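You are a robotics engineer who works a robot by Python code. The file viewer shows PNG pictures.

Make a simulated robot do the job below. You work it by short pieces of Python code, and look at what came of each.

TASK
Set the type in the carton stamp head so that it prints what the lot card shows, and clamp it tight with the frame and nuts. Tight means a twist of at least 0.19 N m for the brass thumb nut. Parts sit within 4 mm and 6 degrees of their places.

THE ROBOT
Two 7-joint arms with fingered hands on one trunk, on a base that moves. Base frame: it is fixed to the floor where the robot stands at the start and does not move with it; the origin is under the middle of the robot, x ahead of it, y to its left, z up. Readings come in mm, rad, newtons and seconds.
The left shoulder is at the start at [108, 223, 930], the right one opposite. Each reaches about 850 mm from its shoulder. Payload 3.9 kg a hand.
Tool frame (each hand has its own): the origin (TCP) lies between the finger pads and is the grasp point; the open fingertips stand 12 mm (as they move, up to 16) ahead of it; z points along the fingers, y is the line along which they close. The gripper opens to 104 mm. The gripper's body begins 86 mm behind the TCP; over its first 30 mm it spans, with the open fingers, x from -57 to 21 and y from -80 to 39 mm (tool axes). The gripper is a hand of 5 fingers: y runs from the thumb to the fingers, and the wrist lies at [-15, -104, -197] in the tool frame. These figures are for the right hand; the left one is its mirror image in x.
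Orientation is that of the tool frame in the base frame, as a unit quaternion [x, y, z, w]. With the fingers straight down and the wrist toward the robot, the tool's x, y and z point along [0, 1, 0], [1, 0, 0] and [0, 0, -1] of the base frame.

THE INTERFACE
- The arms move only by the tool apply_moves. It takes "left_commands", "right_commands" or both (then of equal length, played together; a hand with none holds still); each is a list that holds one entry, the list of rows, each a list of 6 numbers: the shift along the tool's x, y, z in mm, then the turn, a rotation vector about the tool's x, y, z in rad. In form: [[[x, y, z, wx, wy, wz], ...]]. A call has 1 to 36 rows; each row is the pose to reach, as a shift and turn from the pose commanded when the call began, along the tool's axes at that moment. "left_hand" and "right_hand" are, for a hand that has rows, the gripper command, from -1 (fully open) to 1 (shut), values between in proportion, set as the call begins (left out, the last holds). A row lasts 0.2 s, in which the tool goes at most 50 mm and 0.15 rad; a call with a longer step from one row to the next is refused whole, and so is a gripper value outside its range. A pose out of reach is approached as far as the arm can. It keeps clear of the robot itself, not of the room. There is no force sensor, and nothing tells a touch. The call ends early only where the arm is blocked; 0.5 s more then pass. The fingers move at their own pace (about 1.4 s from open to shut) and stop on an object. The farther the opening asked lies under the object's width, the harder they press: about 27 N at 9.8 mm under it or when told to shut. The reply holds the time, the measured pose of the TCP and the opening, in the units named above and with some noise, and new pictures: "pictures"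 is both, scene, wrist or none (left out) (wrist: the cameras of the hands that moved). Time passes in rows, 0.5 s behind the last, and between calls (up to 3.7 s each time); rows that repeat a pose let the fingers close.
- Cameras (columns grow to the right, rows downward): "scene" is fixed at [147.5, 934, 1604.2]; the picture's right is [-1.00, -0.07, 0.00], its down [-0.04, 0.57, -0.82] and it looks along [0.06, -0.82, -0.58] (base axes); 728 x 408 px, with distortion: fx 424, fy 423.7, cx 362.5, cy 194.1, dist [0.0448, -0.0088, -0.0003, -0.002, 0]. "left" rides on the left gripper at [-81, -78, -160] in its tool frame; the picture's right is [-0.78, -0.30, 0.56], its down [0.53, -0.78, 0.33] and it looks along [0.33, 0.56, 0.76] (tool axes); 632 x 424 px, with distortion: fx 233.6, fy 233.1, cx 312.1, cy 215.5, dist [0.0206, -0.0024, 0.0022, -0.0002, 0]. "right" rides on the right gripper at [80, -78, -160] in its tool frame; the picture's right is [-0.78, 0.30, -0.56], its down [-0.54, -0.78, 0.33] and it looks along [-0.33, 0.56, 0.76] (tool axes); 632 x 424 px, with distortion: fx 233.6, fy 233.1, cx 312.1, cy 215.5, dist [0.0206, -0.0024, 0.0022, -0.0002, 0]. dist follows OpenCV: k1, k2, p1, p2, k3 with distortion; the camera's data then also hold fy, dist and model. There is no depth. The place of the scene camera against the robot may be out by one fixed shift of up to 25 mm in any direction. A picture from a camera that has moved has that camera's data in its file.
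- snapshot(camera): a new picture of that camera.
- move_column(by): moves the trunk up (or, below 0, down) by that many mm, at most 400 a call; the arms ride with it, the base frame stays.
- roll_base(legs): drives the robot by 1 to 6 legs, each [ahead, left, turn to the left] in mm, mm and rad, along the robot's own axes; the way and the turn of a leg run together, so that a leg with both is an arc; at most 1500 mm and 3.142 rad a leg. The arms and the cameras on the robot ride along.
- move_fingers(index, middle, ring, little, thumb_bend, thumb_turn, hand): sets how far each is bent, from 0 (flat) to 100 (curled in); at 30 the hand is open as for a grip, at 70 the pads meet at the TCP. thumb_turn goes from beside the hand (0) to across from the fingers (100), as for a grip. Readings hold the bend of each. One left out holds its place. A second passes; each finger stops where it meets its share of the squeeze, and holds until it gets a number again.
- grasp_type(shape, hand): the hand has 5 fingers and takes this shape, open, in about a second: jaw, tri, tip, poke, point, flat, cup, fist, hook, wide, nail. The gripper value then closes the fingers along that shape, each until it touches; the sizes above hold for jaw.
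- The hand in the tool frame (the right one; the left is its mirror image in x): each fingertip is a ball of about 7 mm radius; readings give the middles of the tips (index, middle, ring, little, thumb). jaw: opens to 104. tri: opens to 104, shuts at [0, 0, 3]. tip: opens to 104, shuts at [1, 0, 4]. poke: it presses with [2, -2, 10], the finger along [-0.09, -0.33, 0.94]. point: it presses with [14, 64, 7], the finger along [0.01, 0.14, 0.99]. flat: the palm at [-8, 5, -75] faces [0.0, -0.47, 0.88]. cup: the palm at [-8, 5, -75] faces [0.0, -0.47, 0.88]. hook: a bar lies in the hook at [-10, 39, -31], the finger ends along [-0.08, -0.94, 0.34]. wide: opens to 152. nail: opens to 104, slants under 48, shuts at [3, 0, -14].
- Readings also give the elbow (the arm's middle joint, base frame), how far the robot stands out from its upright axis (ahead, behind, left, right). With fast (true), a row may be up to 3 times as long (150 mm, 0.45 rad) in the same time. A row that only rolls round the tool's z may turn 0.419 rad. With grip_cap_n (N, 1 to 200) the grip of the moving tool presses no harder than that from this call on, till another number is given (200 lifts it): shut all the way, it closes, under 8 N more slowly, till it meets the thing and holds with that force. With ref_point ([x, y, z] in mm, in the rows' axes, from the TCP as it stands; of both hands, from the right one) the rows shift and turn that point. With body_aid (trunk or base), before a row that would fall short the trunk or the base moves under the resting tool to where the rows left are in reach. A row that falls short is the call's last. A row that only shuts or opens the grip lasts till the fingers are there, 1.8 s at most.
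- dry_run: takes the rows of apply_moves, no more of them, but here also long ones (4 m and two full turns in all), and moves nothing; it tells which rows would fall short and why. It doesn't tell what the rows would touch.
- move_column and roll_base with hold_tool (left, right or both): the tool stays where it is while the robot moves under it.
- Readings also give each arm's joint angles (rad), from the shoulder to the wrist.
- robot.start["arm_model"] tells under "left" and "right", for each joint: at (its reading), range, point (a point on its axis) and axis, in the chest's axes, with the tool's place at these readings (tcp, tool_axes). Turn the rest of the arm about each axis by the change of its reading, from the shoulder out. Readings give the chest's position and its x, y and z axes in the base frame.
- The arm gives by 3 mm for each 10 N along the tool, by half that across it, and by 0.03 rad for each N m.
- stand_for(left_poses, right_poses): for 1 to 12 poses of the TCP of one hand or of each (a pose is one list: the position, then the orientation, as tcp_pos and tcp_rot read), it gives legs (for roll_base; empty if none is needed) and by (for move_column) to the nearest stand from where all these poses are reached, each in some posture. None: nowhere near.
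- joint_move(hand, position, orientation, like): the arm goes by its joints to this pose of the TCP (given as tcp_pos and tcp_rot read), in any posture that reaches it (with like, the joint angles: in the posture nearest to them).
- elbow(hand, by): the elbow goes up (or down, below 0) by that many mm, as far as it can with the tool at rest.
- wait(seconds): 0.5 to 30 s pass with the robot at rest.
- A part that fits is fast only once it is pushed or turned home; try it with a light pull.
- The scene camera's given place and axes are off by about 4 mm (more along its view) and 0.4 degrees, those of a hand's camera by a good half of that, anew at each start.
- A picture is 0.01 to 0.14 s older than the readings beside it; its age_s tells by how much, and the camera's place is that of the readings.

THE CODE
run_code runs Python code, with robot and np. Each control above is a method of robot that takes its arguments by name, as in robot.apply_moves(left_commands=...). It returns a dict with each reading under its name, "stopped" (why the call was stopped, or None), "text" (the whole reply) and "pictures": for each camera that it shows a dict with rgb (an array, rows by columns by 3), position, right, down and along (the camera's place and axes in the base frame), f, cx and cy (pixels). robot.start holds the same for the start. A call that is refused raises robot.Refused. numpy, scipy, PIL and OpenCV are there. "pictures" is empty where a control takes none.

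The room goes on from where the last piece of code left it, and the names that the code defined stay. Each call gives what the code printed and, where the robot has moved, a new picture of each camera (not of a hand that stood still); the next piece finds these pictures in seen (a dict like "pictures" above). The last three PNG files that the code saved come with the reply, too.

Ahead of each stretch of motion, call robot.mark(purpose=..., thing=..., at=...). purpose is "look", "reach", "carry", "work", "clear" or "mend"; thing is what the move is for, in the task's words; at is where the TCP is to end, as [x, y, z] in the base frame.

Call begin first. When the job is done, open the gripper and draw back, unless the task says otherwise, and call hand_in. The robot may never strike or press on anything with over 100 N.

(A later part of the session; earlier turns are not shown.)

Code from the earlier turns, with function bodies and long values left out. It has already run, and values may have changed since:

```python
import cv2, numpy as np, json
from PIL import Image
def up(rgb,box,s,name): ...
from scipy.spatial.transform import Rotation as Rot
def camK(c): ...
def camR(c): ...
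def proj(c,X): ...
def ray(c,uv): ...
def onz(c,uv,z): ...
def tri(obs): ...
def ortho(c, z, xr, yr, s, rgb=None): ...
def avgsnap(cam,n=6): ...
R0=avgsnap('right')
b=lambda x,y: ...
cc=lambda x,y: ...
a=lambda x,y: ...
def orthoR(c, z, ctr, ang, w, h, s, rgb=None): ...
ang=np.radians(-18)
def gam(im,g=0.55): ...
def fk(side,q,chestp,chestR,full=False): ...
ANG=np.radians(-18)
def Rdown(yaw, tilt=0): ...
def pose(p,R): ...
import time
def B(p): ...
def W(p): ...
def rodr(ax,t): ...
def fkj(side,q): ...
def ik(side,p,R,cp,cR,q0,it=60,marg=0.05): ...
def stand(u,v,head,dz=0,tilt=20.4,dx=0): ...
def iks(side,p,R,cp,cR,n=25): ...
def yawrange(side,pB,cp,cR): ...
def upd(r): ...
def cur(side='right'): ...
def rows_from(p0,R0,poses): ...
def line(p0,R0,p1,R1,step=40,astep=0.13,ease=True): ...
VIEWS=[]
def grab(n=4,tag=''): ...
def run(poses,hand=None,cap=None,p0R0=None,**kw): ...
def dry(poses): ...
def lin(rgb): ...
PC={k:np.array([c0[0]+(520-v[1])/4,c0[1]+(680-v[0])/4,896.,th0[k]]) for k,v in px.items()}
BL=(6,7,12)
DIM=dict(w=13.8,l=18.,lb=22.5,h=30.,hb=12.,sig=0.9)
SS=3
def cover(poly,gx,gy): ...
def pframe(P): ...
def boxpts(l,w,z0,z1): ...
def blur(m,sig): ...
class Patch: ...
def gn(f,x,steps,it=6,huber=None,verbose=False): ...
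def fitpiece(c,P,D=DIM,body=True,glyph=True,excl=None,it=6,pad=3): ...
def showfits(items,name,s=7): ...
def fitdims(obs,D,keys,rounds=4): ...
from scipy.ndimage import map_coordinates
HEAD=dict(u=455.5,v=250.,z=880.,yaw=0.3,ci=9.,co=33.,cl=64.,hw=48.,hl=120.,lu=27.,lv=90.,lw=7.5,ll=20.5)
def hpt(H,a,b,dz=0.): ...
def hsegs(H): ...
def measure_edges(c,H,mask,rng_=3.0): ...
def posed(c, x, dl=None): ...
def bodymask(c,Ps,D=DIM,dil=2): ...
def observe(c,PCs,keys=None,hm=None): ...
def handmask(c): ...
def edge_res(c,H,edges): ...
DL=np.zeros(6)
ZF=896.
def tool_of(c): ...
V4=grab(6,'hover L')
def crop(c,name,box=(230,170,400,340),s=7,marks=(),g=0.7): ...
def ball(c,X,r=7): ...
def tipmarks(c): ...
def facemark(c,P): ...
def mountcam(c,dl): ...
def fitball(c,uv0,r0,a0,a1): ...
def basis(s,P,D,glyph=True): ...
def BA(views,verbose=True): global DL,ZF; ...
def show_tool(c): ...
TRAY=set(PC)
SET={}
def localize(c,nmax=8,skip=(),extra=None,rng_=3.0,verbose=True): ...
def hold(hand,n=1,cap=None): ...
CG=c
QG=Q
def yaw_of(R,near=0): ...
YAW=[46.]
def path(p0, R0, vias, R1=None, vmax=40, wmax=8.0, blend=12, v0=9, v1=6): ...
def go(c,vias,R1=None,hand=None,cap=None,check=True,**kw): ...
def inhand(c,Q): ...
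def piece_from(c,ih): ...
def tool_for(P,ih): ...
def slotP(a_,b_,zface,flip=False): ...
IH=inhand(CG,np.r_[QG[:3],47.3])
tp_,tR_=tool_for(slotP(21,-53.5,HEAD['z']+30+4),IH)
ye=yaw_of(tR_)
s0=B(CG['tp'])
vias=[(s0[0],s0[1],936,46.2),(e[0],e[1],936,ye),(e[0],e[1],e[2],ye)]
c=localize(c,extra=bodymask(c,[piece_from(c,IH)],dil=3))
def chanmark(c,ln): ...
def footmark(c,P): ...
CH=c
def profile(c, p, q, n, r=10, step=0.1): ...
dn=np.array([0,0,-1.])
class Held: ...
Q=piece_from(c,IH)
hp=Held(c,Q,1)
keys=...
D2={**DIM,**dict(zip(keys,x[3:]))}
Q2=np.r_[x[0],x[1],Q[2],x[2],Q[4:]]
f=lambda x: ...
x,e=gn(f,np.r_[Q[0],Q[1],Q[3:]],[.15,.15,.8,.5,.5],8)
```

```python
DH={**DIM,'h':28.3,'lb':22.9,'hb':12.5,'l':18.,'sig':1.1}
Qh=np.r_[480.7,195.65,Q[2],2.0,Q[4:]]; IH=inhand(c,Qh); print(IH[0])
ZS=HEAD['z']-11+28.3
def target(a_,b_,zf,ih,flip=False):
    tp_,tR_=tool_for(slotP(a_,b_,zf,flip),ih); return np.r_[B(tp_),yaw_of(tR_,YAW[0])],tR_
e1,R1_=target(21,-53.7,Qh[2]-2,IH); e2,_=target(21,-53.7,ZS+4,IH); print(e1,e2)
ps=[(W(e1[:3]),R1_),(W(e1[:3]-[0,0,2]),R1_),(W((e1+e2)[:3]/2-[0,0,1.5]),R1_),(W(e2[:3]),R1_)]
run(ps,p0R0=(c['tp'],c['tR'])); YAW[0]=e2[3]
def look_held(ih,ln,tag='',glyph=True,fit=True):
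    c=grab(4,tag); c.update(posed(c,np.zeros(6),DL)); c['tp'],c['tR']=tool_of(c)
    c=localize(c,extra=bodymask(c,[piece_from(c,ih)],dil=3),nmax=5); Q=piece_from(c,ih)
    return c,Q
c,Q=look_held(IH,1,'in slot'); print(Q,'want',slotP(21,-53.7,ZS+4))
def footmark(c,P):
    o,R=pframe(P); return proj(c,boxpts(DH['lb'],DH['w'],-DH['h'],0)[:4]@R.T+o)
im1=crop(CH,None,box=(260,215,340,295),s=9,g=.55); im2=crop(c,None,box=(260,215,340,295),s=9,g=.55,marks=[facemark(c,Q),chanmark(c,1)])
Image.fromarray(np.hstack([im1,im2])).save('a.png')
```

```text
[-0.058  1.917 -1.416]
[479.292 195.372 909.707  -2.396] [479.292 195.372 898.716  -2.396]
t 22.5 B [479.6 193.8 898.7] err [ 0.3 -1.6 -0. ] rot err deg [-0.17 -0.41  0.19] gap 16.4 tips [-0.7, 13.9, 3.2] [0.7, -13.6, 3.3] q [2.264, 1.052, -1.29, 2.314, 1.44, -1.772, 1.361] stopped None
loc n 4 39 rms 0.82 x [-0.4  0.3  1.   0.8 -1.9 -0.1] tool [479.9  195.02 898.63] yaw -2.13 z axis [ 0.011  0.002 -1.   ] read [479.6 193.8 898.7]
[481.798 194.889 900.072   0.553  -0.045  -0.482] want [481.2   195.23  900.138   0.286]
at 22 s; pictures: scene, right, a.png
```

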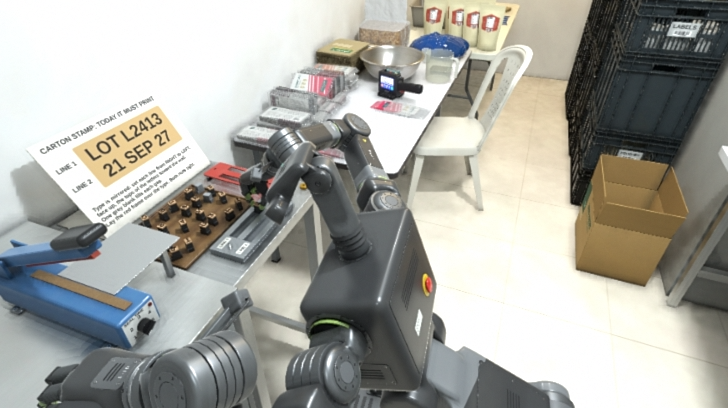

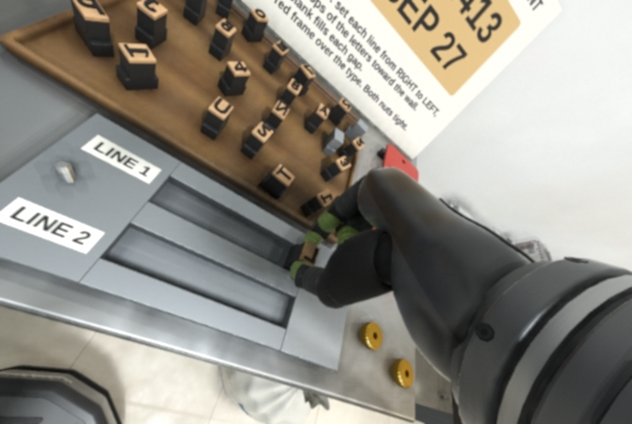

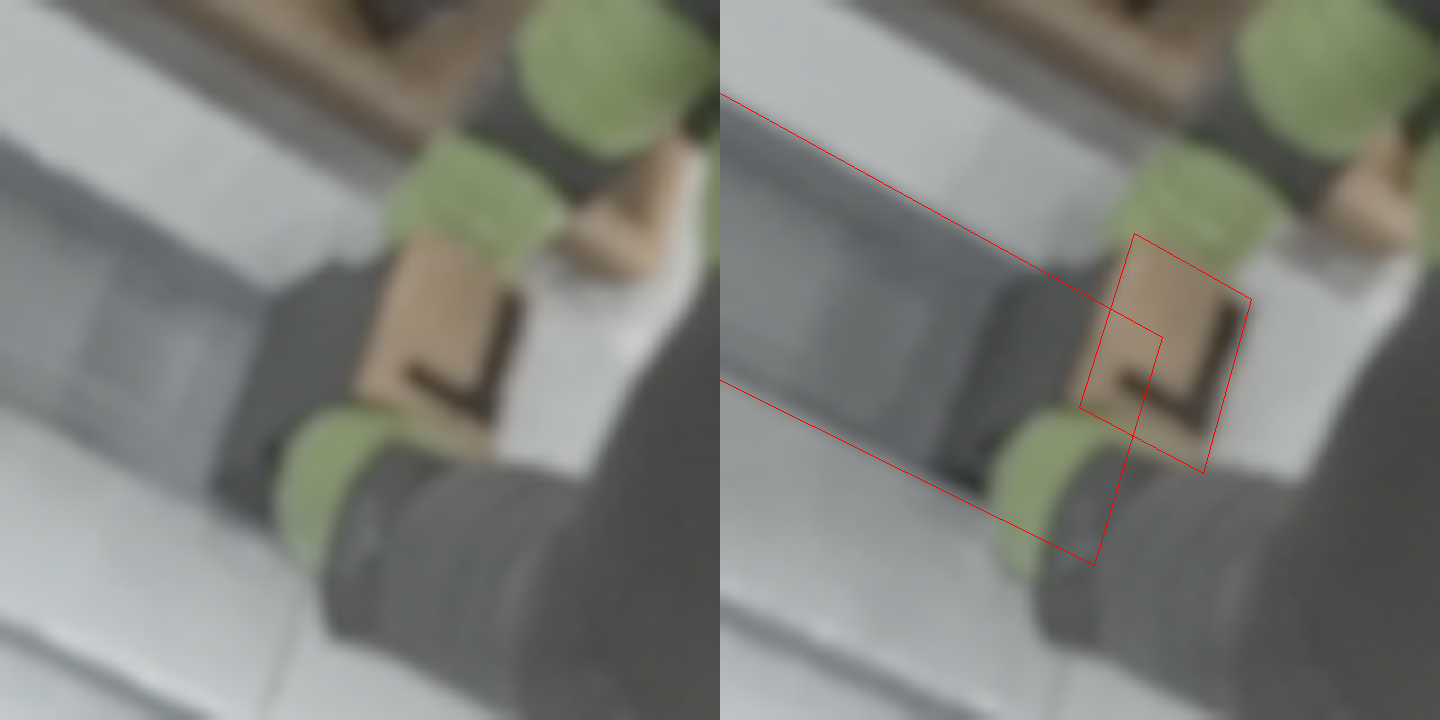

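```python
def rel(c,deltas,**kw):
    # deltas: list of (du,dv,dz) in the bench frame, orientation kept
    p0,R0_=(c['tp'],c['tR']) if c is not None else cur()
    return run([(p0+W(np.array(d,float)),R0_) for d in deltas],p0R0=(p0,R0_),**kw)
rel(c,[(-0.3,-2.0,-1.5),(-0.3,-3.5,-2.5),(-0.3,-3.5,-4.0)])
c,Q=look_held(IH,1,'seated'); print(Q,'want',slotP(21,-57.1,ZS))
im2=crop(c,'a.png',box=(260,215,340,295),s=12,g=.55,marks=[facemark(c,Q),chanmark(c,1)])
sc=avgsnap('scene',6); up(gam(sc['rgb'],.7),(220,140,310,230),12,'b.png')
```

```text
t 23.5 B [480.3 191.3 893.8] err [ 0.7 -0.2 -0.8] rot err deg [-0.13  0.07 -0.08] gap 16.5 tips [-0.7, 13.9, 3.2] [0.7, -13.6, 3.3] q [2.255, 1.068, -1.292, 2.325, 1.433, -1.765, 1.353] stopped None
loc n 5 39 rms 1.03 x [-0.2  1.2  0.2  1.3 -2.4  0.9] tool [479.57 191.61 895.02] yaw -2.14 z axis [ 0.011  0.003 -1.   ] read [480.3 191.3 893.8]
[481.464 191.48  896.457   0.54   -0.031  -0.471] want [481.217 191.83  896.138   0.286]
at 24 s; pictures: scene, right, a.png, b.png
```

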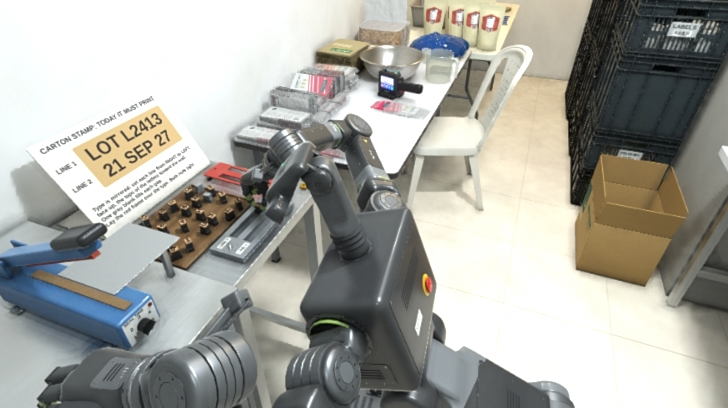

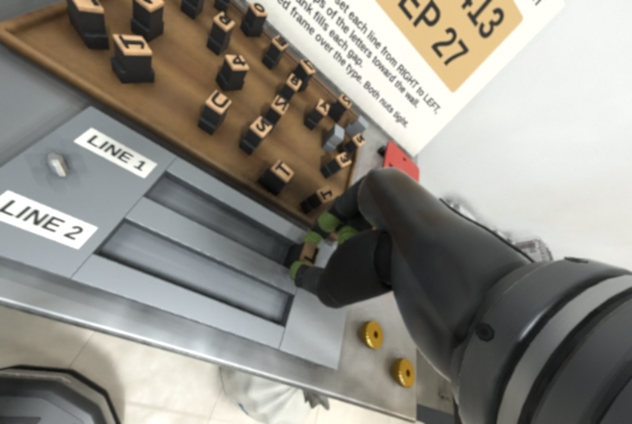

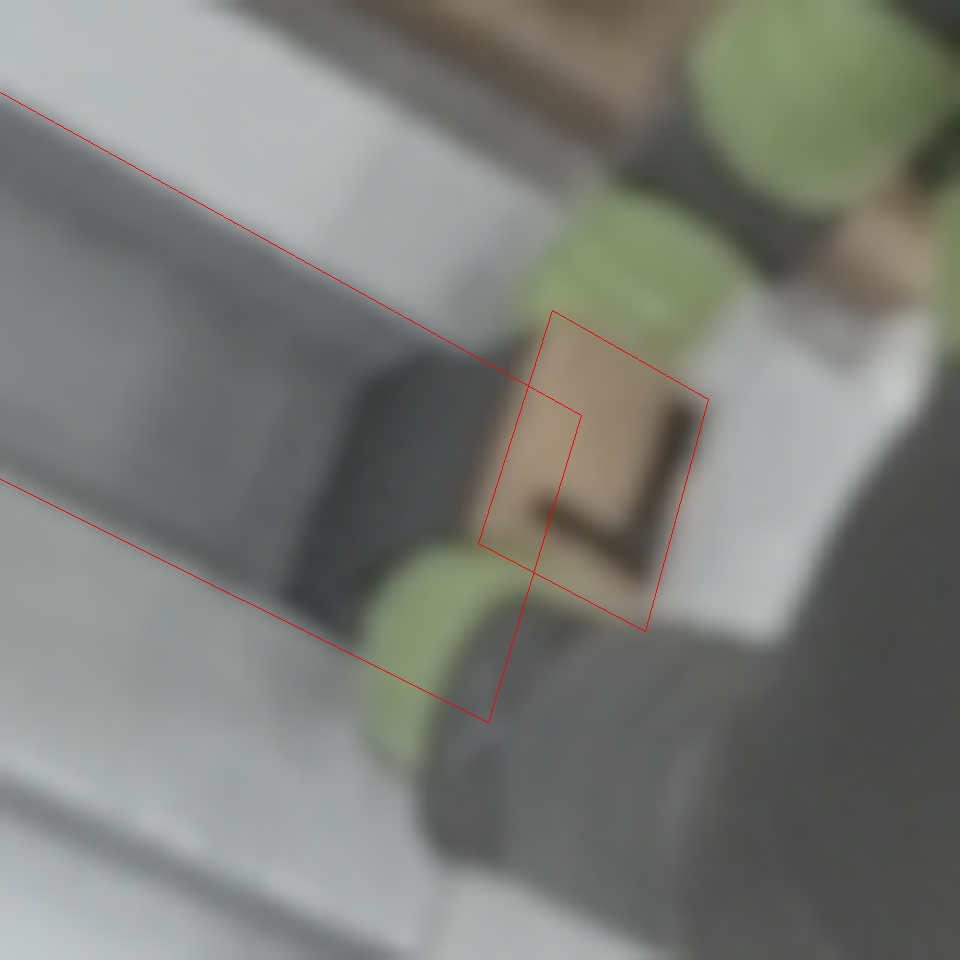

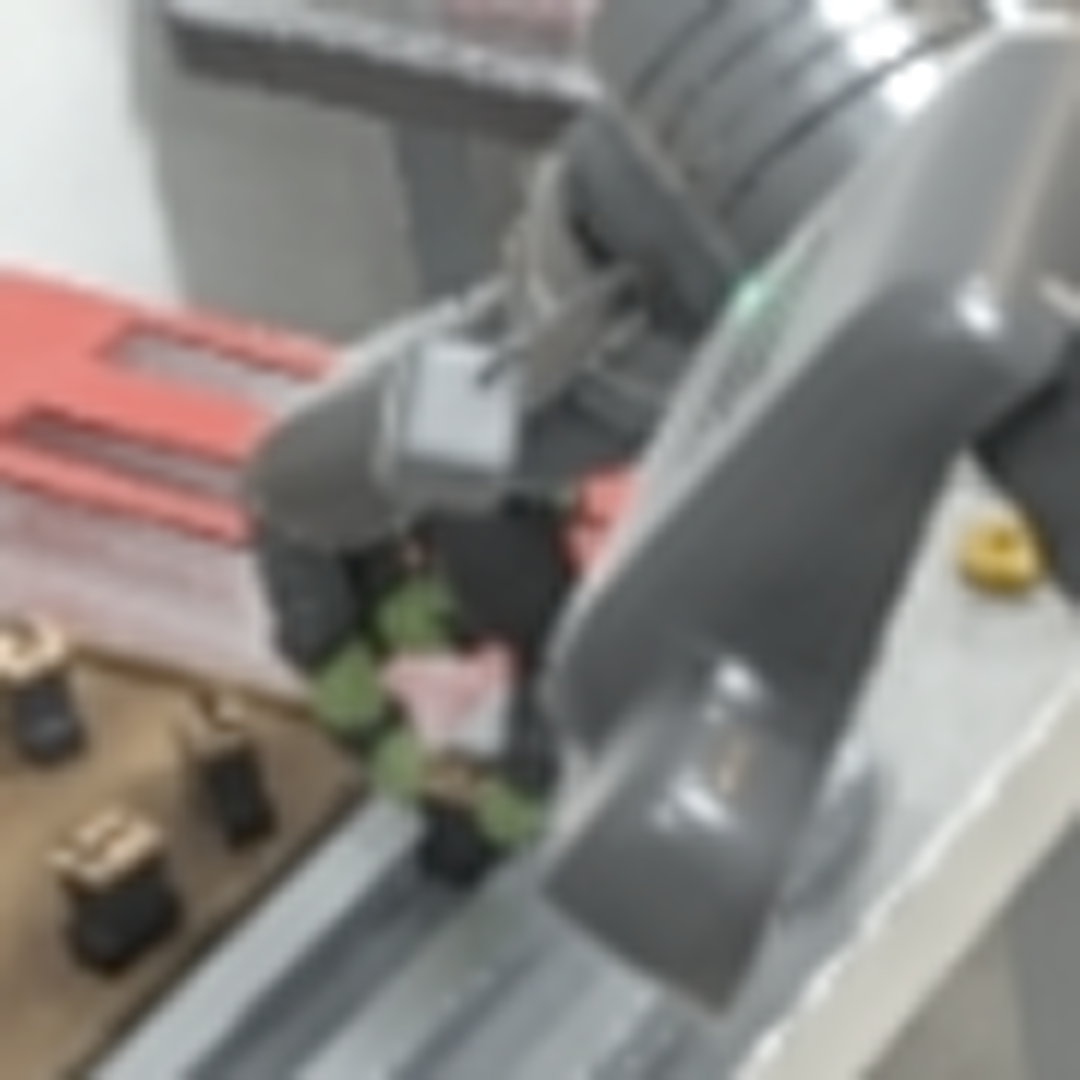

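```python
OPEN=0.51
CS=c
robot.mark(purpose='clear',thing='type L',at=list(map(float,c['tp'])))
hold(OPEN,1)
c=localize(grab(4,'released'),extra=bodymask(c,[Q],dil=3),nmax=5)
CR=c; SET[18]=slotP(21,-57.1,ZS)
def fit_set(c,k,ln,hm=None,keys=()):
    oth={**{j:PC[j] for j in TRAY},**{j:SET[j] for j in SET if j!=k}}
    ex=(handmask(c) if hm is None else hm)|bodymask(c,list(oth.values()),dil=0)
    return fitpiece(c,SET[k],body=False,glyph=k not in BL,excl=ex,pad=3)
crop(c,'a.png',box=(260,215,340,295),s=12,g=.55,marks=[facemark(c,SET[18]),chanmark(c,1)])
def goto_piece(c,k,yaw,zh=18,ztravel=924,thing=''):
    P=PC[k]; s0=B(c['tp']); y0=yaw_of(c['tR'],YAW[0]); g=W([P[0],P[1],ZF-2])-Rdown(yaw)@np.array([0,1.2,0]); e=B(g)
    robot.mark(purpose='reach',thing=thing,at=list(map(float,g)))
    go(c,[(s0[0],s0[1],ztravel,y0),(e[0],e[1],ztravel,yaw),(e[0],e[1],ZF+zh,yaw)],blend=[(10,25),(25,6)])
    c=localize(grab(4,f'hover {k}'),skip=(k,)); return c
c=goto_piece(c,22,PC[22][3],thing='type 2')
crop(c,'b.png',box=(130,170,400,424),s=5,marks=tipmarks(c)+[facemark(c,PC[22]),facemark(c,SET[18])])
Image.fromarray(orthoR(c,ZF+1,(690,85),ang,340,260,4)).save('c.png')
```

```text
t 25.1 B [480.2 191.5 893.7] err [-0.1  0.2 -0.1] rot err deg [0. 0. 0.] gap 26.9 tips [-0.3, 19.9, 4.7] [-0.1, -20.2, 3.1] q [2.255, 1.066, -1.292, 2.325, 1.433, -1.765, 1.354] stopped None
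loc n 5 38 rms 1.04 x [-0.1  1.   0.1  1.6 -2.3  0.9] tool [479.43 191.85 894.83] yaw -2.16 z axis [ 0.011  0.003 -1.   ] read [480.2 191.5 893.7]
t 27.4 B [570.5 272.6 910.4] err [ 0.4 -2.9 -1.7] rot err deg [ 0.13  0.34 -0.06] gap 26.9 tips [-0.3, 19.9, 4.7] [-0.1, -20.2, 3.1] q [2.264, 0.702, -1.407, 1.925, 1.311, -1.754, 1.382] stopped None
9 rows
loc n 6 20 rms 0.89 x [0.3 0.8 1.2 0.4 0.7 1. ] tool [570.5  274.72 910.66] yaw -6.31 z axis [-0.006  0.001 -1.   ] read [570.5 272.6 910.4]
at 27 s; pictures: scene, right, a.png, b.png, c.png
```

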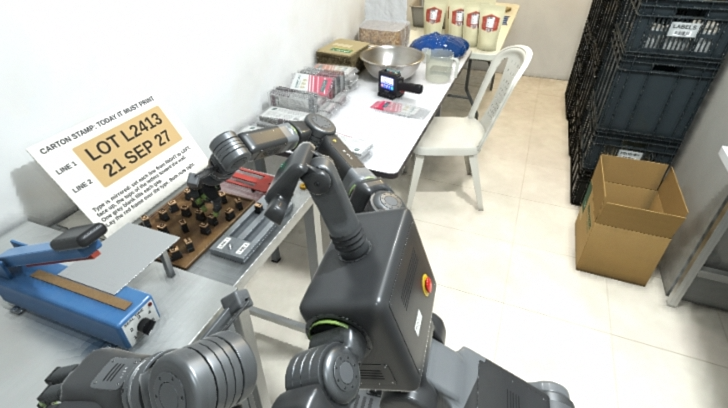

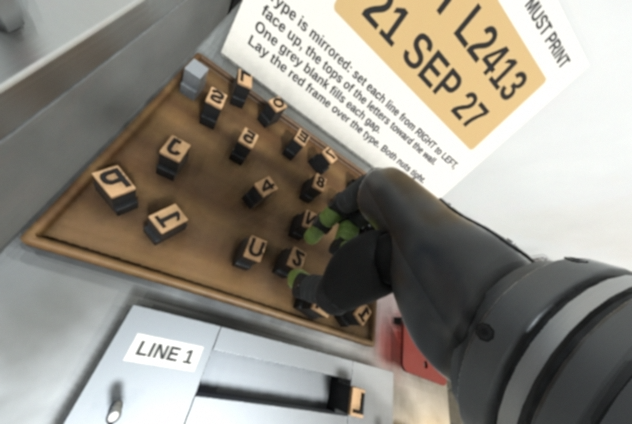

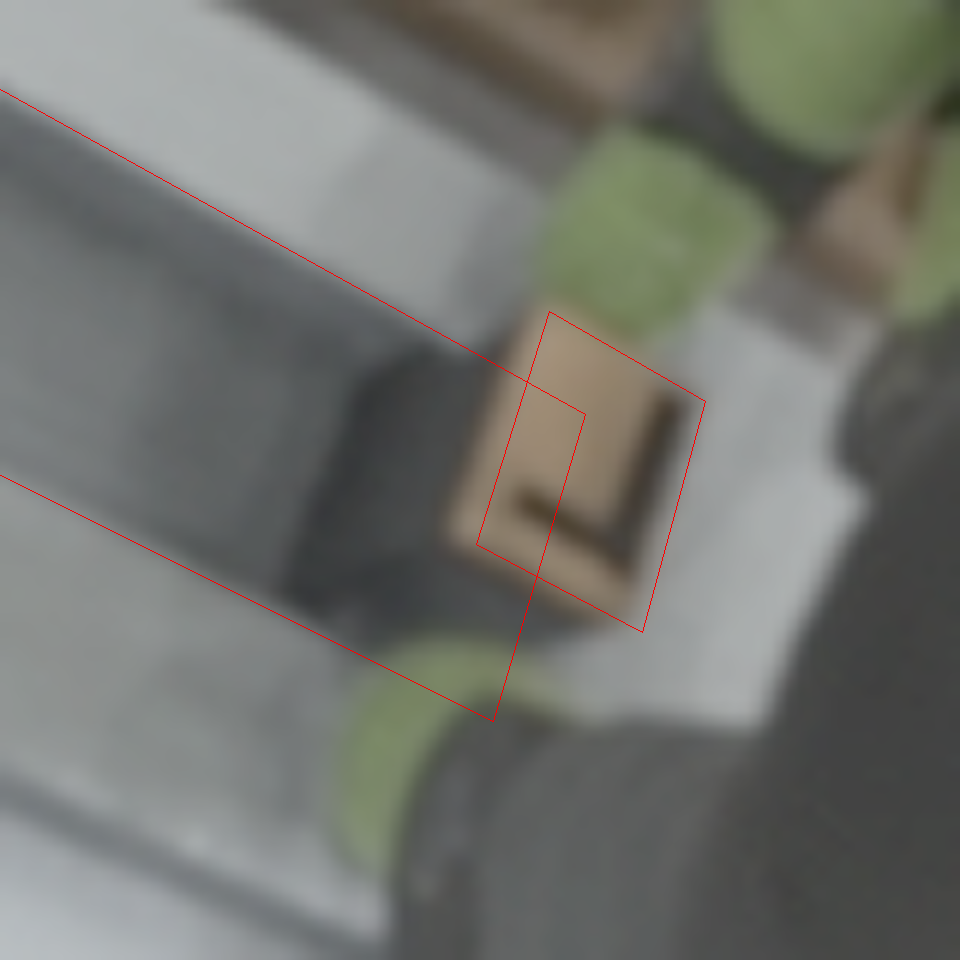

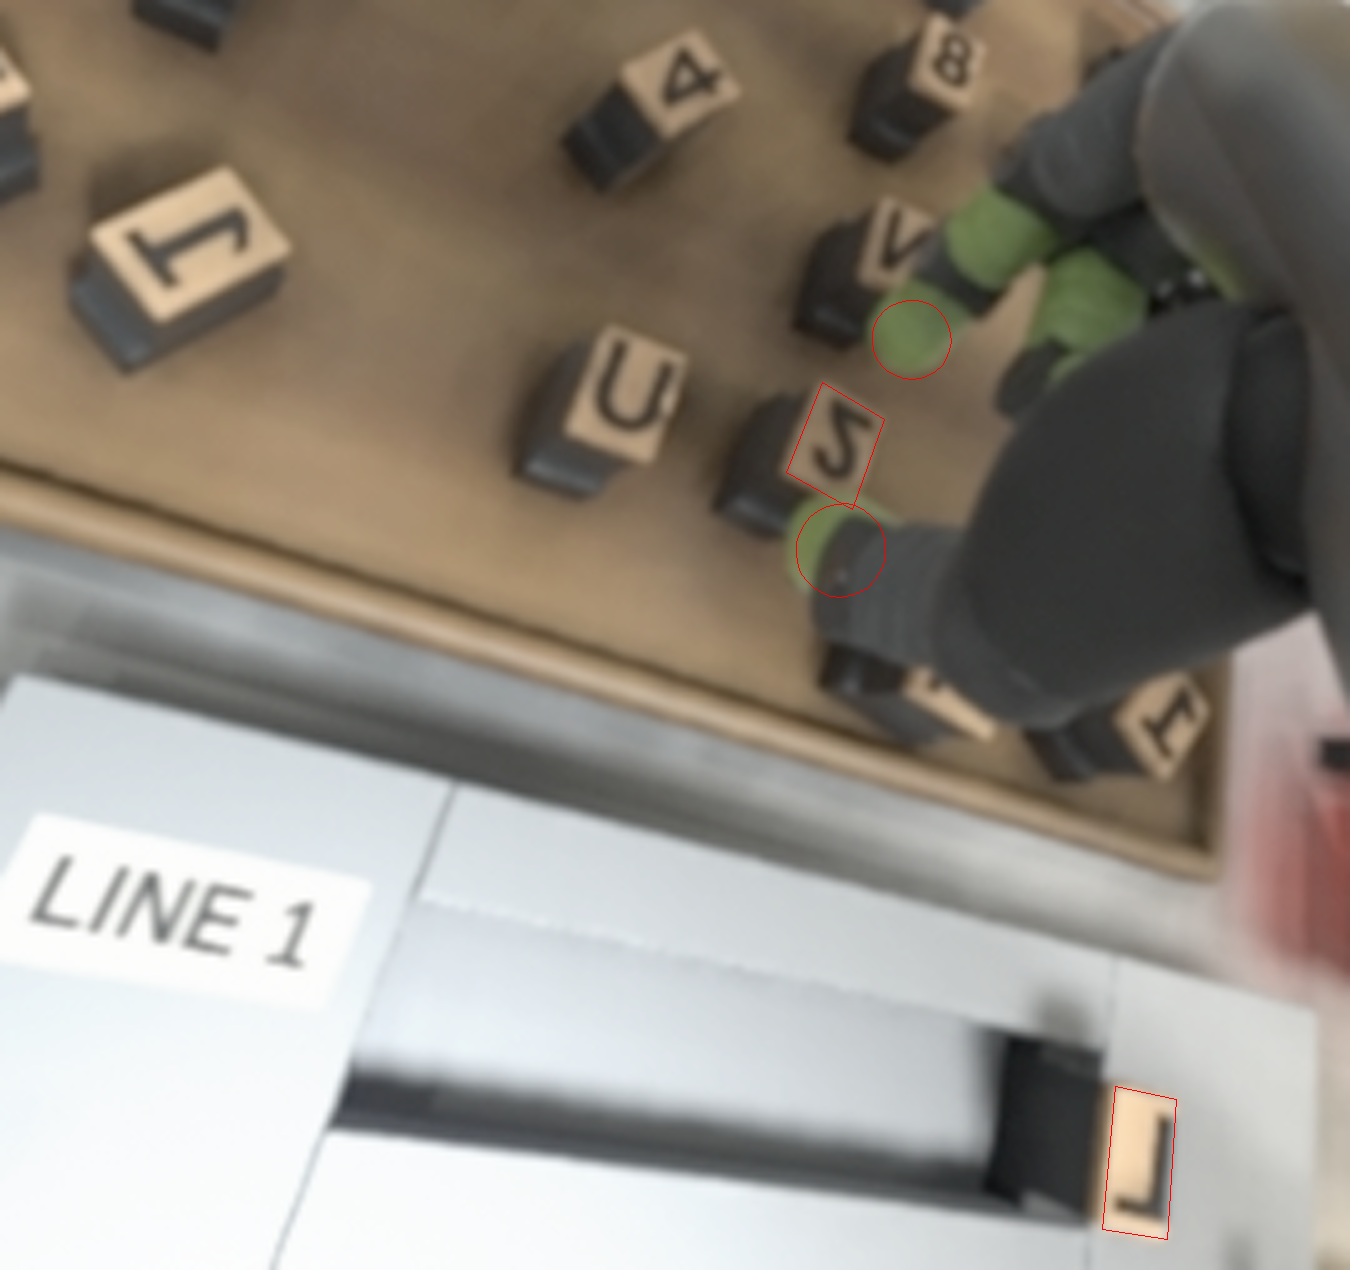

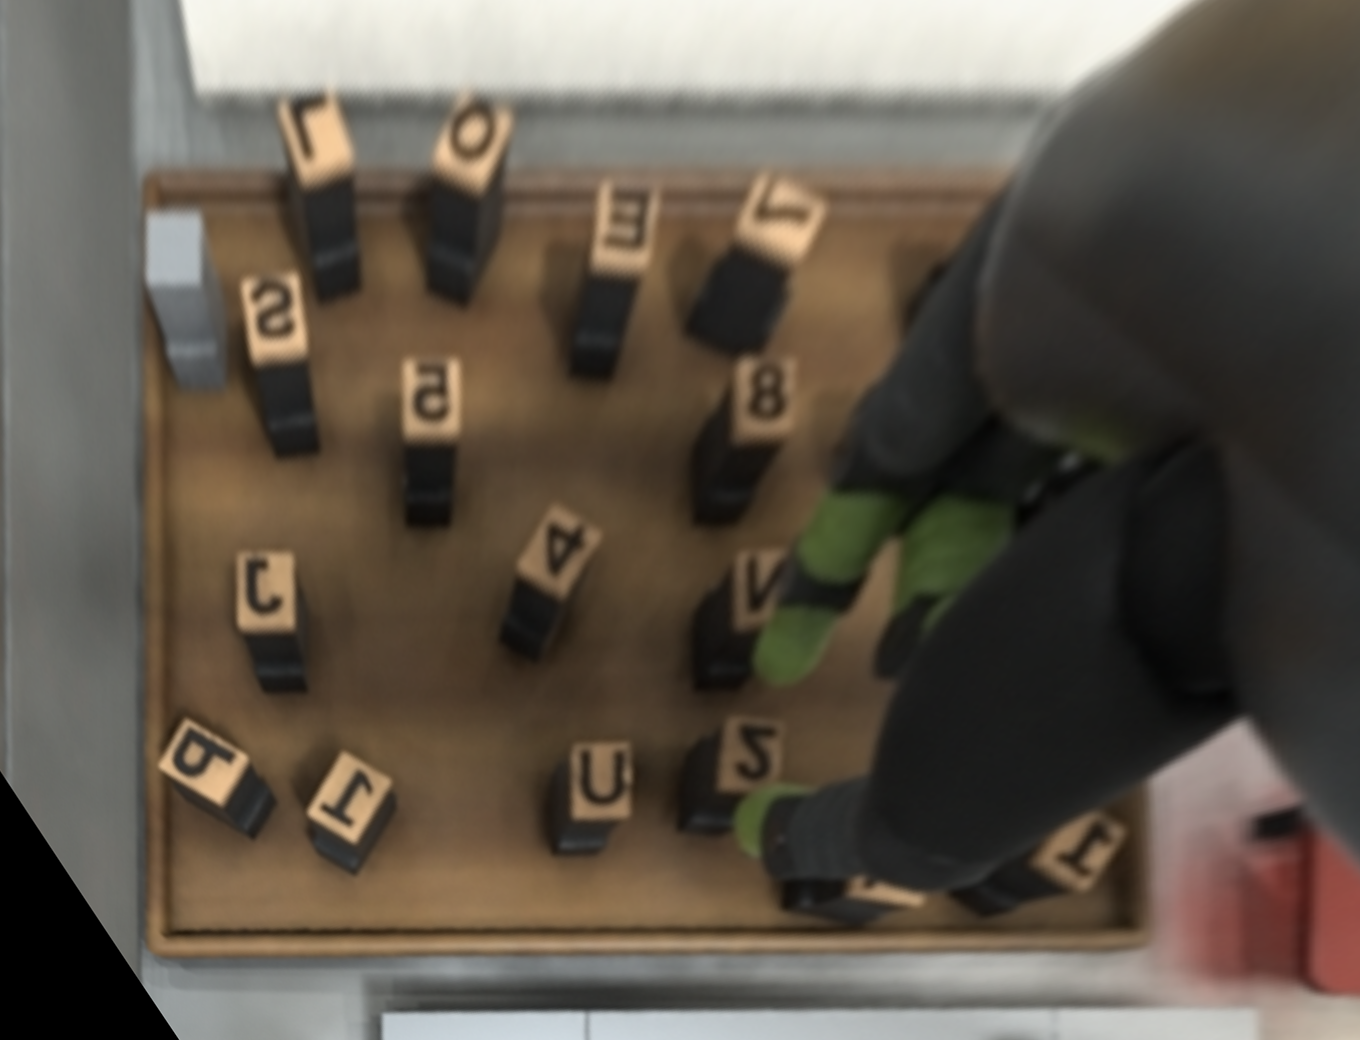

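```python
CV=c
def fitface(c,P,k=None,ex=None,D=None):
    # face-only fit with a free two-sided background
    D=D or DIM; P=np.array(P[:4],float)
    for rep in range(2):
        pa=Patch(c,P,False,3,D,ex)
        if not pa.ok or pa.m.sum()<60: return None,9,pa
        x,e=gn(lambda x:pa.res(np.r_[x[0],x[1],P[2],x[2]],D,k not in BL),[P[0],P[1],P[3]],[.15,.15,.8],5); P[[0,1,3]]=x
    return P,e,pa
hmR=np.zeros((424,632),bool); cv2.fillPoly(hmR.view(np.uint8),[np.round(ball(CR,CR['tp']+CR['tR']@CR['tips'][4],10.5)).astype(np.int32)],1)
im=CR['rgb'].astype(int); hmR|=(im[...,1]-im[...,0]>5)&(im[...,1]-im[...,2]>20)
P1,e1,pa1=fitface(CR,SET[18],18,hmR); P2,e2,pa2=fitface(CV,SET[18],18); print(P1,e1,P2,e2)
X,e=tri([(CR,proj(CR,W(P1[:3]))),(CV,proj(CV,W(P2[:3])))]); print(B(X),e,B(CR['position']),B(CV['position']))
showfits([(pa1,P1,DIM,True),(pa2,P2,DIM,True)],'a.png',10)
def tohead(P):
    t=np.radians(HEAD['yaw']); d=np.array(P[:2])-[HEAD['u'],HEAD['v']]; return np.array([d[0]*np.cos(t)+d[1]*np.sin(t),-d[0]*np.sin(t)+d[1]*np.cos(t)])
print(tohead(B(X)))
```

```text
[481.377 192.897 896.138  -0.766] 0.04769702835087736 None 9
Traceback (most recent call last):
  File "code33", line 14, in <module>
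    X,e=tri([(CR,proj(CR,W(P1[:3]))),(CV,proj(CV,W(P2[:3])))]); print(B(X),e,B(CR['position']),B(CV['position']))
                                                   ~~^^^^
TypeError: 'NoneType' object is not subscriptable
at 27 s; pictures: none, as the robot has not moved
```

```python
def padded(c,n=30):
    o=dict(c); o['rgb']=np.pad(c['rgb'],((0,n),(0,0),(0,0)),mode='edge'); return o
CVp=padded(CV)
P2,e2,pa2=fitface(CVp,SET[18],18); print(P1,e1,P2,e2)
X,e=tri([(CR,proj(CR,W(P1[:3]))),(CV,proj(CV,W(P2[:3])))]); print(B(X),e,B(CR['position']),B(CV['position']))
showfits([(pa1,P1,DIM,True),(pa2,P2,DIM,True)],'a.png',10)
def tohead(P):
    t=np.radians(HEAD['yaw']); d=np.array(P[:2])-[HEAD['u'],HEAD['v']]; return np.array([d[0]*np.cos(t)+d[1]*np.sin(t),-d[0]*np.sin(t)+d[1]*np.cos(t)])
print(tohead(B(X)))
crop(CV,'b.png',box=(315,360,385,424),s=14,g=.5)
```

```text
[481.377 192.897 896.138  -0.766] 0.04769702835087736 [480.971 192.357 896.138  -0.931] 0.1026151206031738
[481.031 193.233 896.937] [array([ 0.1, -0. ]), array([-0.1,  0. ])] [ 401.258  273.561 1053.037] [ 501.106  361.936 1070.017]
[ 20.821 -55.696]
at 27 s; pictures: a.png, b.png
```

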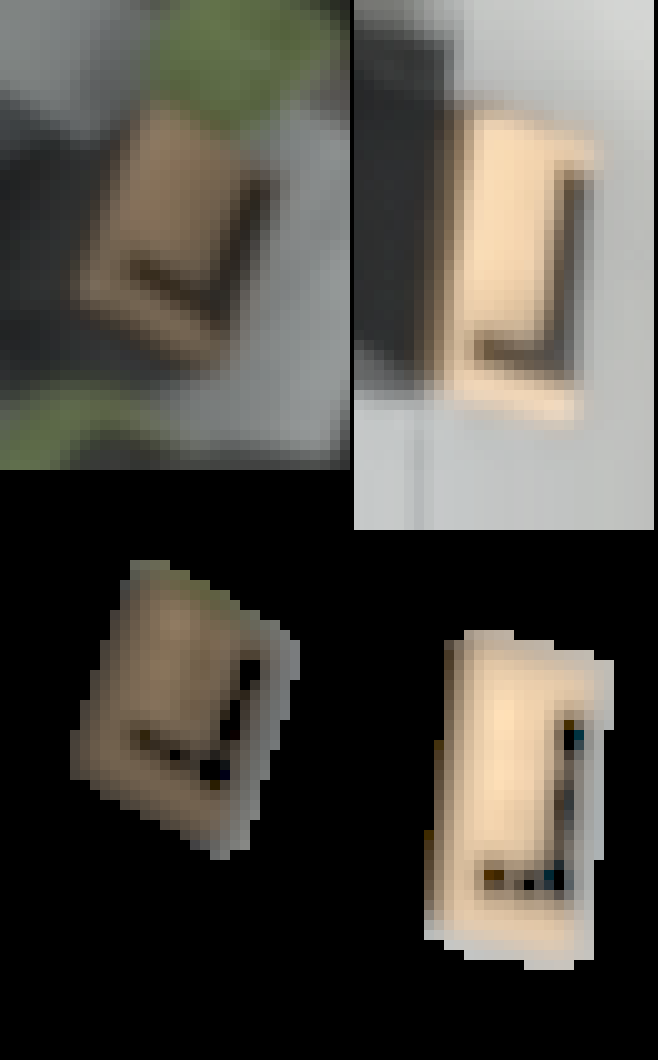

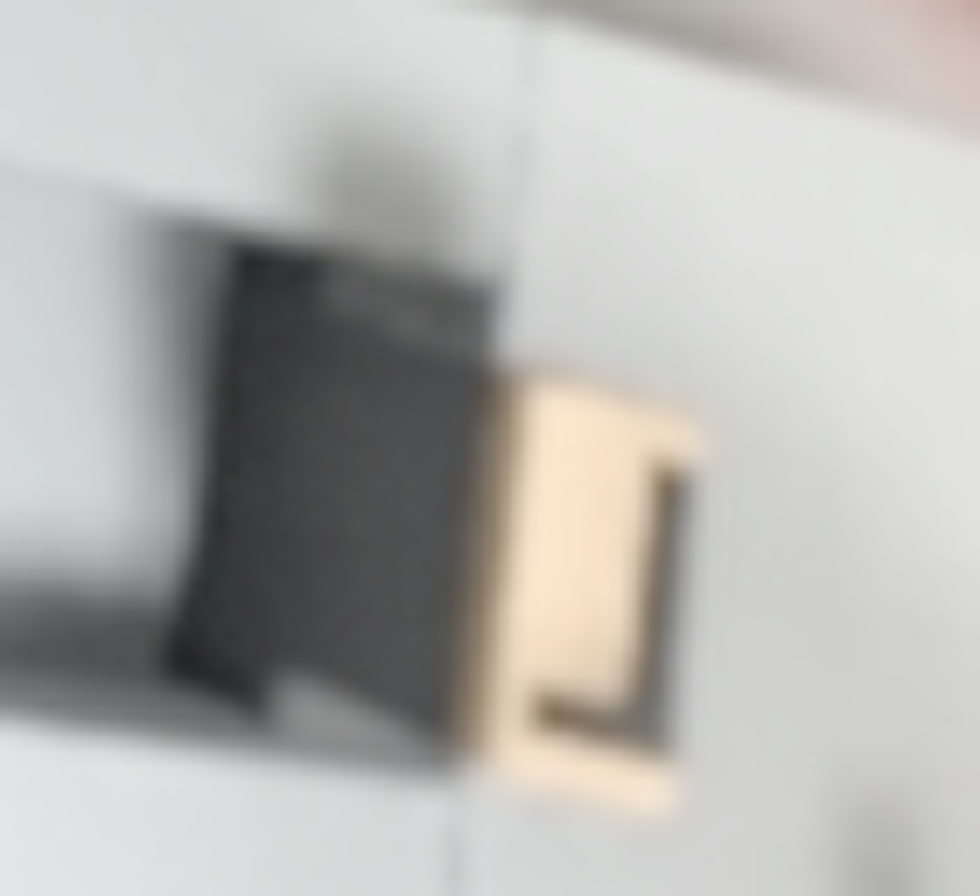

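```python
def glyph_basis(s,pr,D):
    q=np.array([[1,1],[1,-1],[-1,-1],[-1,1.]])*8
    Hm=cv2.getPerspectiveTransform(pr(np.c_[q,np.full(4,D['g'])]).astype(np.float32),q.astype(np.float32))
    den=Hm[2,0]*s.gx+Hm[2,1]*s.gy+Hm[2,2]; A=((Hm[0,0]*s.gx+Hm[0,1]*s.gy+Hm[0,2])/den).astype(np.float32); Bq=((Hm[1,0]*s.gx+Hm[1,1]*s.gy+Hm[1,2])/den).astype(np.float32)
    tb=[np.clip(1-abs(Bq-b_)/1.6,0,1) for b_ in np.linspace(-4,4,6)]; L=[]
    for a_ in np.linspace(-5.4,5.4,7):
        ta=np.clip(1-abs(A-a_)/1.8,0,1)
        for t_ in tb: L.append(ta*t_)
    return L
def basis(s,P,D,glyph=True):
    o,R=pframe(P); c=s.c; pr=lambda X:proj(c,X@R.T+o); cv=lambda X:cover(pr(X),s.gx,s.gy)
    face=cv(boxpts(D['l'],D['w'],0,0)[:4]); plate=cv(boxpts(D['l'],D['w'],0,-D['tp']))
    neck=cv(boxpts(D['l'],D['w'],0,D['hb']-D['h'])); base=cv(boxpts(D['lb'],D['w'],D['hb']-D['h'],-D['h'])); top=cv(boxpts(D['lb'],D['w'],D['hb']-D['h'],0)[:4])
    allb=np.maximum(neck,base); bg=1-allb
    xx=(s.gx-s.gx.mean())/20; yy=(s.gy-s.gy.mean())/20
    L=[face,np.clip(plate-face,0,1),np.clip(allb-plate,0,1),np.clip(top-neck,0,1),bg,bg*xx,bg*yy,bg*xx*yy,bg*xx*xx,bg*yy*yy]
    foot=cv(boxpts(D['lb'],D['w'],-D['h'],0)[:4]); L.append(bg*cv2.GaussianBlur(foot,(0,0),2.5*SS))
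    if glyph: L+=glyph_basis(s,pr,D)
    return np.stack([blur(x.astype(np.float32),D['sig']) for x in L],-1)
Patch.basis=basis; DIM['tp']=1.5
tags={v['tag']:v for v in VIEWS}; print(list(tags))
obs=[(V4,PC[k],True) for k in (21,22,23,24)]+[(CV,PC[k],True) for k in (20,15,21,9)]+[(CG,PC[k],True) for k in (22,23)]
t0=time.time(); D1,obs,pas=fitdims(obs,DIM,['w','l','lb','h','hb','sig','g','tp'],3); print(time.time()-t0)
showfits([(pa,o[1],D1,True) for pa,o in zip(pas,obs)][:8],'a.png',4)
for o,k in zip(obs,(21,22,23,24,20,15,21,9,22,23)): print(k,o[1]-PC[k])
```

```text
['start', 'after roll', 'tip', 'mid', 'hover L', 'at L', 'grip L', 'hover slot', 'in slot', 'seated', 'released', 'hover 22']
{'w': 13.71, 'l': 17.79, 'lb': 23.1, 'h': 31.1, 'hb': 12.66, 'sig': 1.27, 'g': 1.51, 'tp': -0.58} 0.0516
{'w': 13.75, 'l': 17.81, 'lb': 23.18, 'h': 30.8, 'hb': 12.46, 'sig': 1.28, 'g': 1.58, 'tp': -0.22} 0.0507
{'w': 13.7, 'l': 17.73, 'lb': 23.15, 'h': 30.94, 'hb': 12.61, 'sig': 1.29, 'g': 1.62, 'tp': -0.15} 0.0507
28.978351354599
21 [0.04  0.093 0.    1.518]
22 [ 0.052  0.145  0.    -0.025]
23 [-0.013 -0.051  0.     0.127]
24 [ 0.022 -0.067  0.    -1.062]
20 [0.053 0.238 0.    0.244]
15 [-0.105 -0.138  0.    -0.917]
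21 [-0.065  0.127  0.     0.234]
9 [ 0.263 -0.385  0.     1.568]
22 [-0.082  0.36   0.     0.547]
23 [-0.024  0.008  0.    -0.004]
at 27 s; pictures: a.png
```

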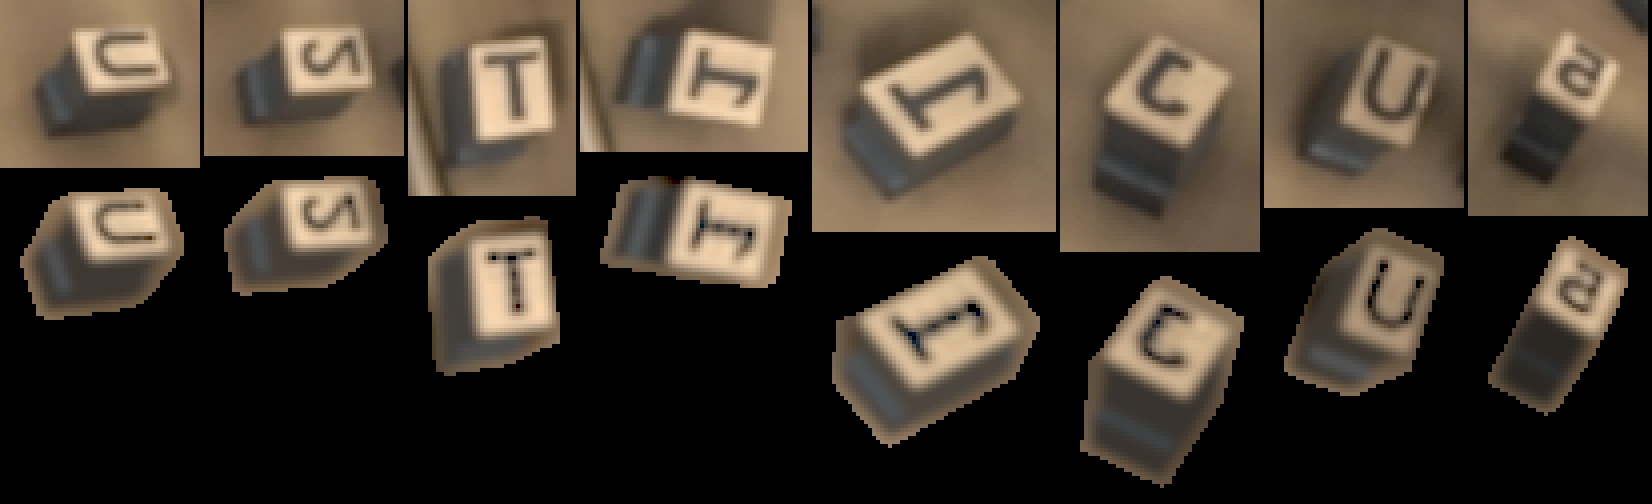

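```python
def basis(s,P,D,glyph=True):
    o,R=pframe(P); c=s.c; pr=lambda X:proj(c,X@R.T+o); cv=lambda X:cover(pr(X),s.gx,s.gy)
    face=cv(boxpts(D['l'],D['w'],0,0)[:4])
    neck=cv(boxpts(D['l'],D['w'],0,D['hb']-D['h'])); base=cv(boxpts(D['lb'],D['w'],D['hb']-D['h'],-D['h'])); top=cv(boxpts(D['lb'],D['w'],D['hb']-D['h'],0)[:4])
    allb=np.maximum(neck,base); bg=1-allb
    xx=(s.gx-s.gx.mean())/20; yy=(s.gy-s.gy.mean())/20
    L=[face,np.clip(allb-face,0,1),np.clip(top-neck,0,1),bg,bg*xx,bg*yy,bg*xx*yy,bg*xx*xx,bg*yy*yy]
    foot=cv(boxpts(D['lb'],D['w'],-D['h'],0)[:4]); L.append(bg*cv2.GaussianBlur(foot,(0,0),2.5*SS))
    if glyph: L+=glyph_basis(s,pr,D)
    return np.stack([blur(x.astype(np.float32),D['sig']) for x in L],-1)
Patch.basis=basis; DIM.update(w=13.8,l=17.8,lb=23.3,h=30.,hb=12.4,g=1.5)
up_=np.array([0,0,1.])
for nm,cc_ in (('CV',CVp),('CR',CR)):
    s,pr=profile(cc_,hpt(HEAD,17,-56.2+7),hpt(HEAD,24,-56.2+7),up_,24,.5)
    d=np.gradient(pr); print(nm,[(float(a_),round(float(b_),3)) for a_,b_ in zip(s,pr) if -17<a_<-7 or 13<a_<22])
for k,cc_ in ((15,CV),(21,V4),(20,CV),(24,V4)):
    o,R=pframe(PC[k]); sgn=1 if (cc_['position']-o)@R[:,1]>0 else -1
    for nm,p,q in (('end',o+R@[-11.6,-4,0],o+R@[-11.6,4,0]),('side',o+R@[-5,sgn*6.9,0],o+R@[5,sgn*6.9,0])):
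        s,pr=profile(cc_,p,q,up_,40,1.); print(k,nm,[(int(a_),round(float(b_),3)) for a_,b_ in zip(s,pr) if -37<a_<-22])
def wire(c,P,D):
    o,R=pframe(P); out=[]
    for X in (boxpts(D['l'],D['w'],0,0)[:4],boxpts(D['lb'],D['w'],D['hb']-D['h'],0)[:4],boxpts(D['lb'],D['w'],-D['h'],0)[:4]): out.append(proj(c,X@R.T+o))
    return out
Pl=slotP(20.8,-56.2,896.4)
Image.fromarray(np.hstack([crop(CVp,None,box=(315,365,375,425),s=12,g=.5,marks=wire(CVp,Pl,DH)+[chanmark(CVp,1)]),crop(CR,None,box=(272,230,332,290),s=12,g=.5,marks=wire(CR,Pl,DH)+[chanmark(CR,1)])])).save('a.png')
```

```text
CV [(-16.5, 0.222), (-16.0, 0.203), (-15.5, 0.185), (-15.0, 0.168), (-14.5, 0.152), (-14.0, 0.136), (-13.5, 0.121), (-13.0, 0.105), (-12.5, 0.089), (-12.0, 0.071), (-11.5, 0.052), (-11.0, 0.035), (-10.5, 0.021), (-10.0, 0.011), (-9.5, 0.005), (-9.0, 0.002), (-8.5, 0.001), (-8.0, 0.001), (-7.5, 0.001), (13.5, 0.008), (14.0, 0.01), (14.5, 0.015), (15.0, 0.022), (15.5, 0.03), (16.0, 0.043), (16.5, 0.068), (17.0, 0.113), (17.5, 0.188), (18.0, 0.291), (18.5, 0.406), (19.0, 0.506), (19.5, 0.57), (20.0, 0.596), (20.5, 0.596), (21.0, 0.584), (21.5, 0.57)]
CR [(-16.5, 0.014), (-16.0, 0.014), (-15.5, 0.014), (-15.0, 0.014), (-14.5, 0.014), (-14.0, 0.013), (-13.5, 0.013), (-13.0, 0.012), (-12.5, 0.011), (-12.0, 0.01), (-11.5, 0.009), (-11.0, 0.008), (-10.5, 0.007), (-10.0, 0.006), (-9.5, 0.005), (-9.0, 0.004), (-8.5, 0.004), (-8.0, 0.003), (-7.5, 0.003), (13.5, 0.01), (14.0, 0.013), (14.5, 0.017), (15.0, 0.022), (15.5, 0.028), (16.0, 0.036), (16.5, 0.045), (17.0, 0.054), (17.5, 0.063), (18.0, 0.071), (18.5, 0.078), (19.0, 0.083), (19.5, 0.087), (20.0, 0.09), (20.5, 0.092), (21.0, 0.093), (21.5, 0.094)]
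15 end [(-36, 0.041), (-35, 0.038), (-34, 0.036), (-33, 0.034), (-32, 0.032), (-31, 0.028), (-30, 0.023), (-29, 0.016), (-28, 0.01), (-27, 0.006), (-26, 0.005), (-25, 0.004), (-24, 0.005), (-23, 0.005)]
15 side [(-36, 0.025), (-35, 0.024), (-34, 0.023), (-33, 0.022), (-32, 0.021), (-31, 0.021), (-30, 0.02), (-29, 0.019), (-28, 0.018), (-27, 0.018), (-26, 0.017), (-25, 0.017), (-24, 0.017), (-23, 0.017)]
21 end [(-36, 0.073), (-35, 0.069), (-34, 0.066), (-33, 0.062), (-32, 0.058), (-31, 0.053), (-30, 0.046), (-29, 0.038), (-28, 0.031), (-27, 0.025), (-26, 0.02), (-25, 0.017), (-24, 0.016), (-23, 0.016)]
21 side [(-36, 0.049), (-35, 0.047), (-34, 0.046), (-33, 0.045), (-32, 0.042), (-31, 0.039), (-30, 0.034), (-29, 0.028), (-28, 0.022), (-27, 0.017), (-26, 0.013), (-25, 0.01), (-24, 0.009), (-23, 0.009)]
20 end [(-36, 0.08), (-35, 0.076), (-34, 0.07), (-33, 0.064), (-32, 0.058), (-31, 0.052), (-30, 0.045), (-29, 0.04), (-28, 0.035), (-27, 0.031), (-26, 0.029), (-25, 0.027), (-24, 0.027), (-23, 0.026)]
20 side [(-36, 0.068), (-35, 0.066), (-34, 0.065), (-33, 0.063), (-32, 0.06), (-31, 0.057), (-30, 0.054), (-29, 0.05), (-28, 0.045), (-27, 0.041), (-26, 0.036), (-25, 0.032), (-24, 0.029), (-23, 0.026)]
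24 end [(-36, 0.072), (-35, 0.07), (-34, 0.068), (-33, 0.064), (-32, 0.059), (-31, 0.053), (-30, 0.045), (-29, 0.037), (-28, 0.029), (-27, 0.023), (-26, 0.018), (-25, 0.016), (-24, 0.014), (-23, 0.014)]
24 side [(-36, 0.061), (-35, 0.061), (-34, 0.061), (-33, 0.061), (-32, 0.061), (-31, 0.062), (-30, 0.063), (-29, 0.064), (-28, 0.065), (-27, 0.067), (-26, 0.069), (-25, 0.072), (-24, 0.075), (-23, 0.078)]
at 27 s; pictures: a.png
```

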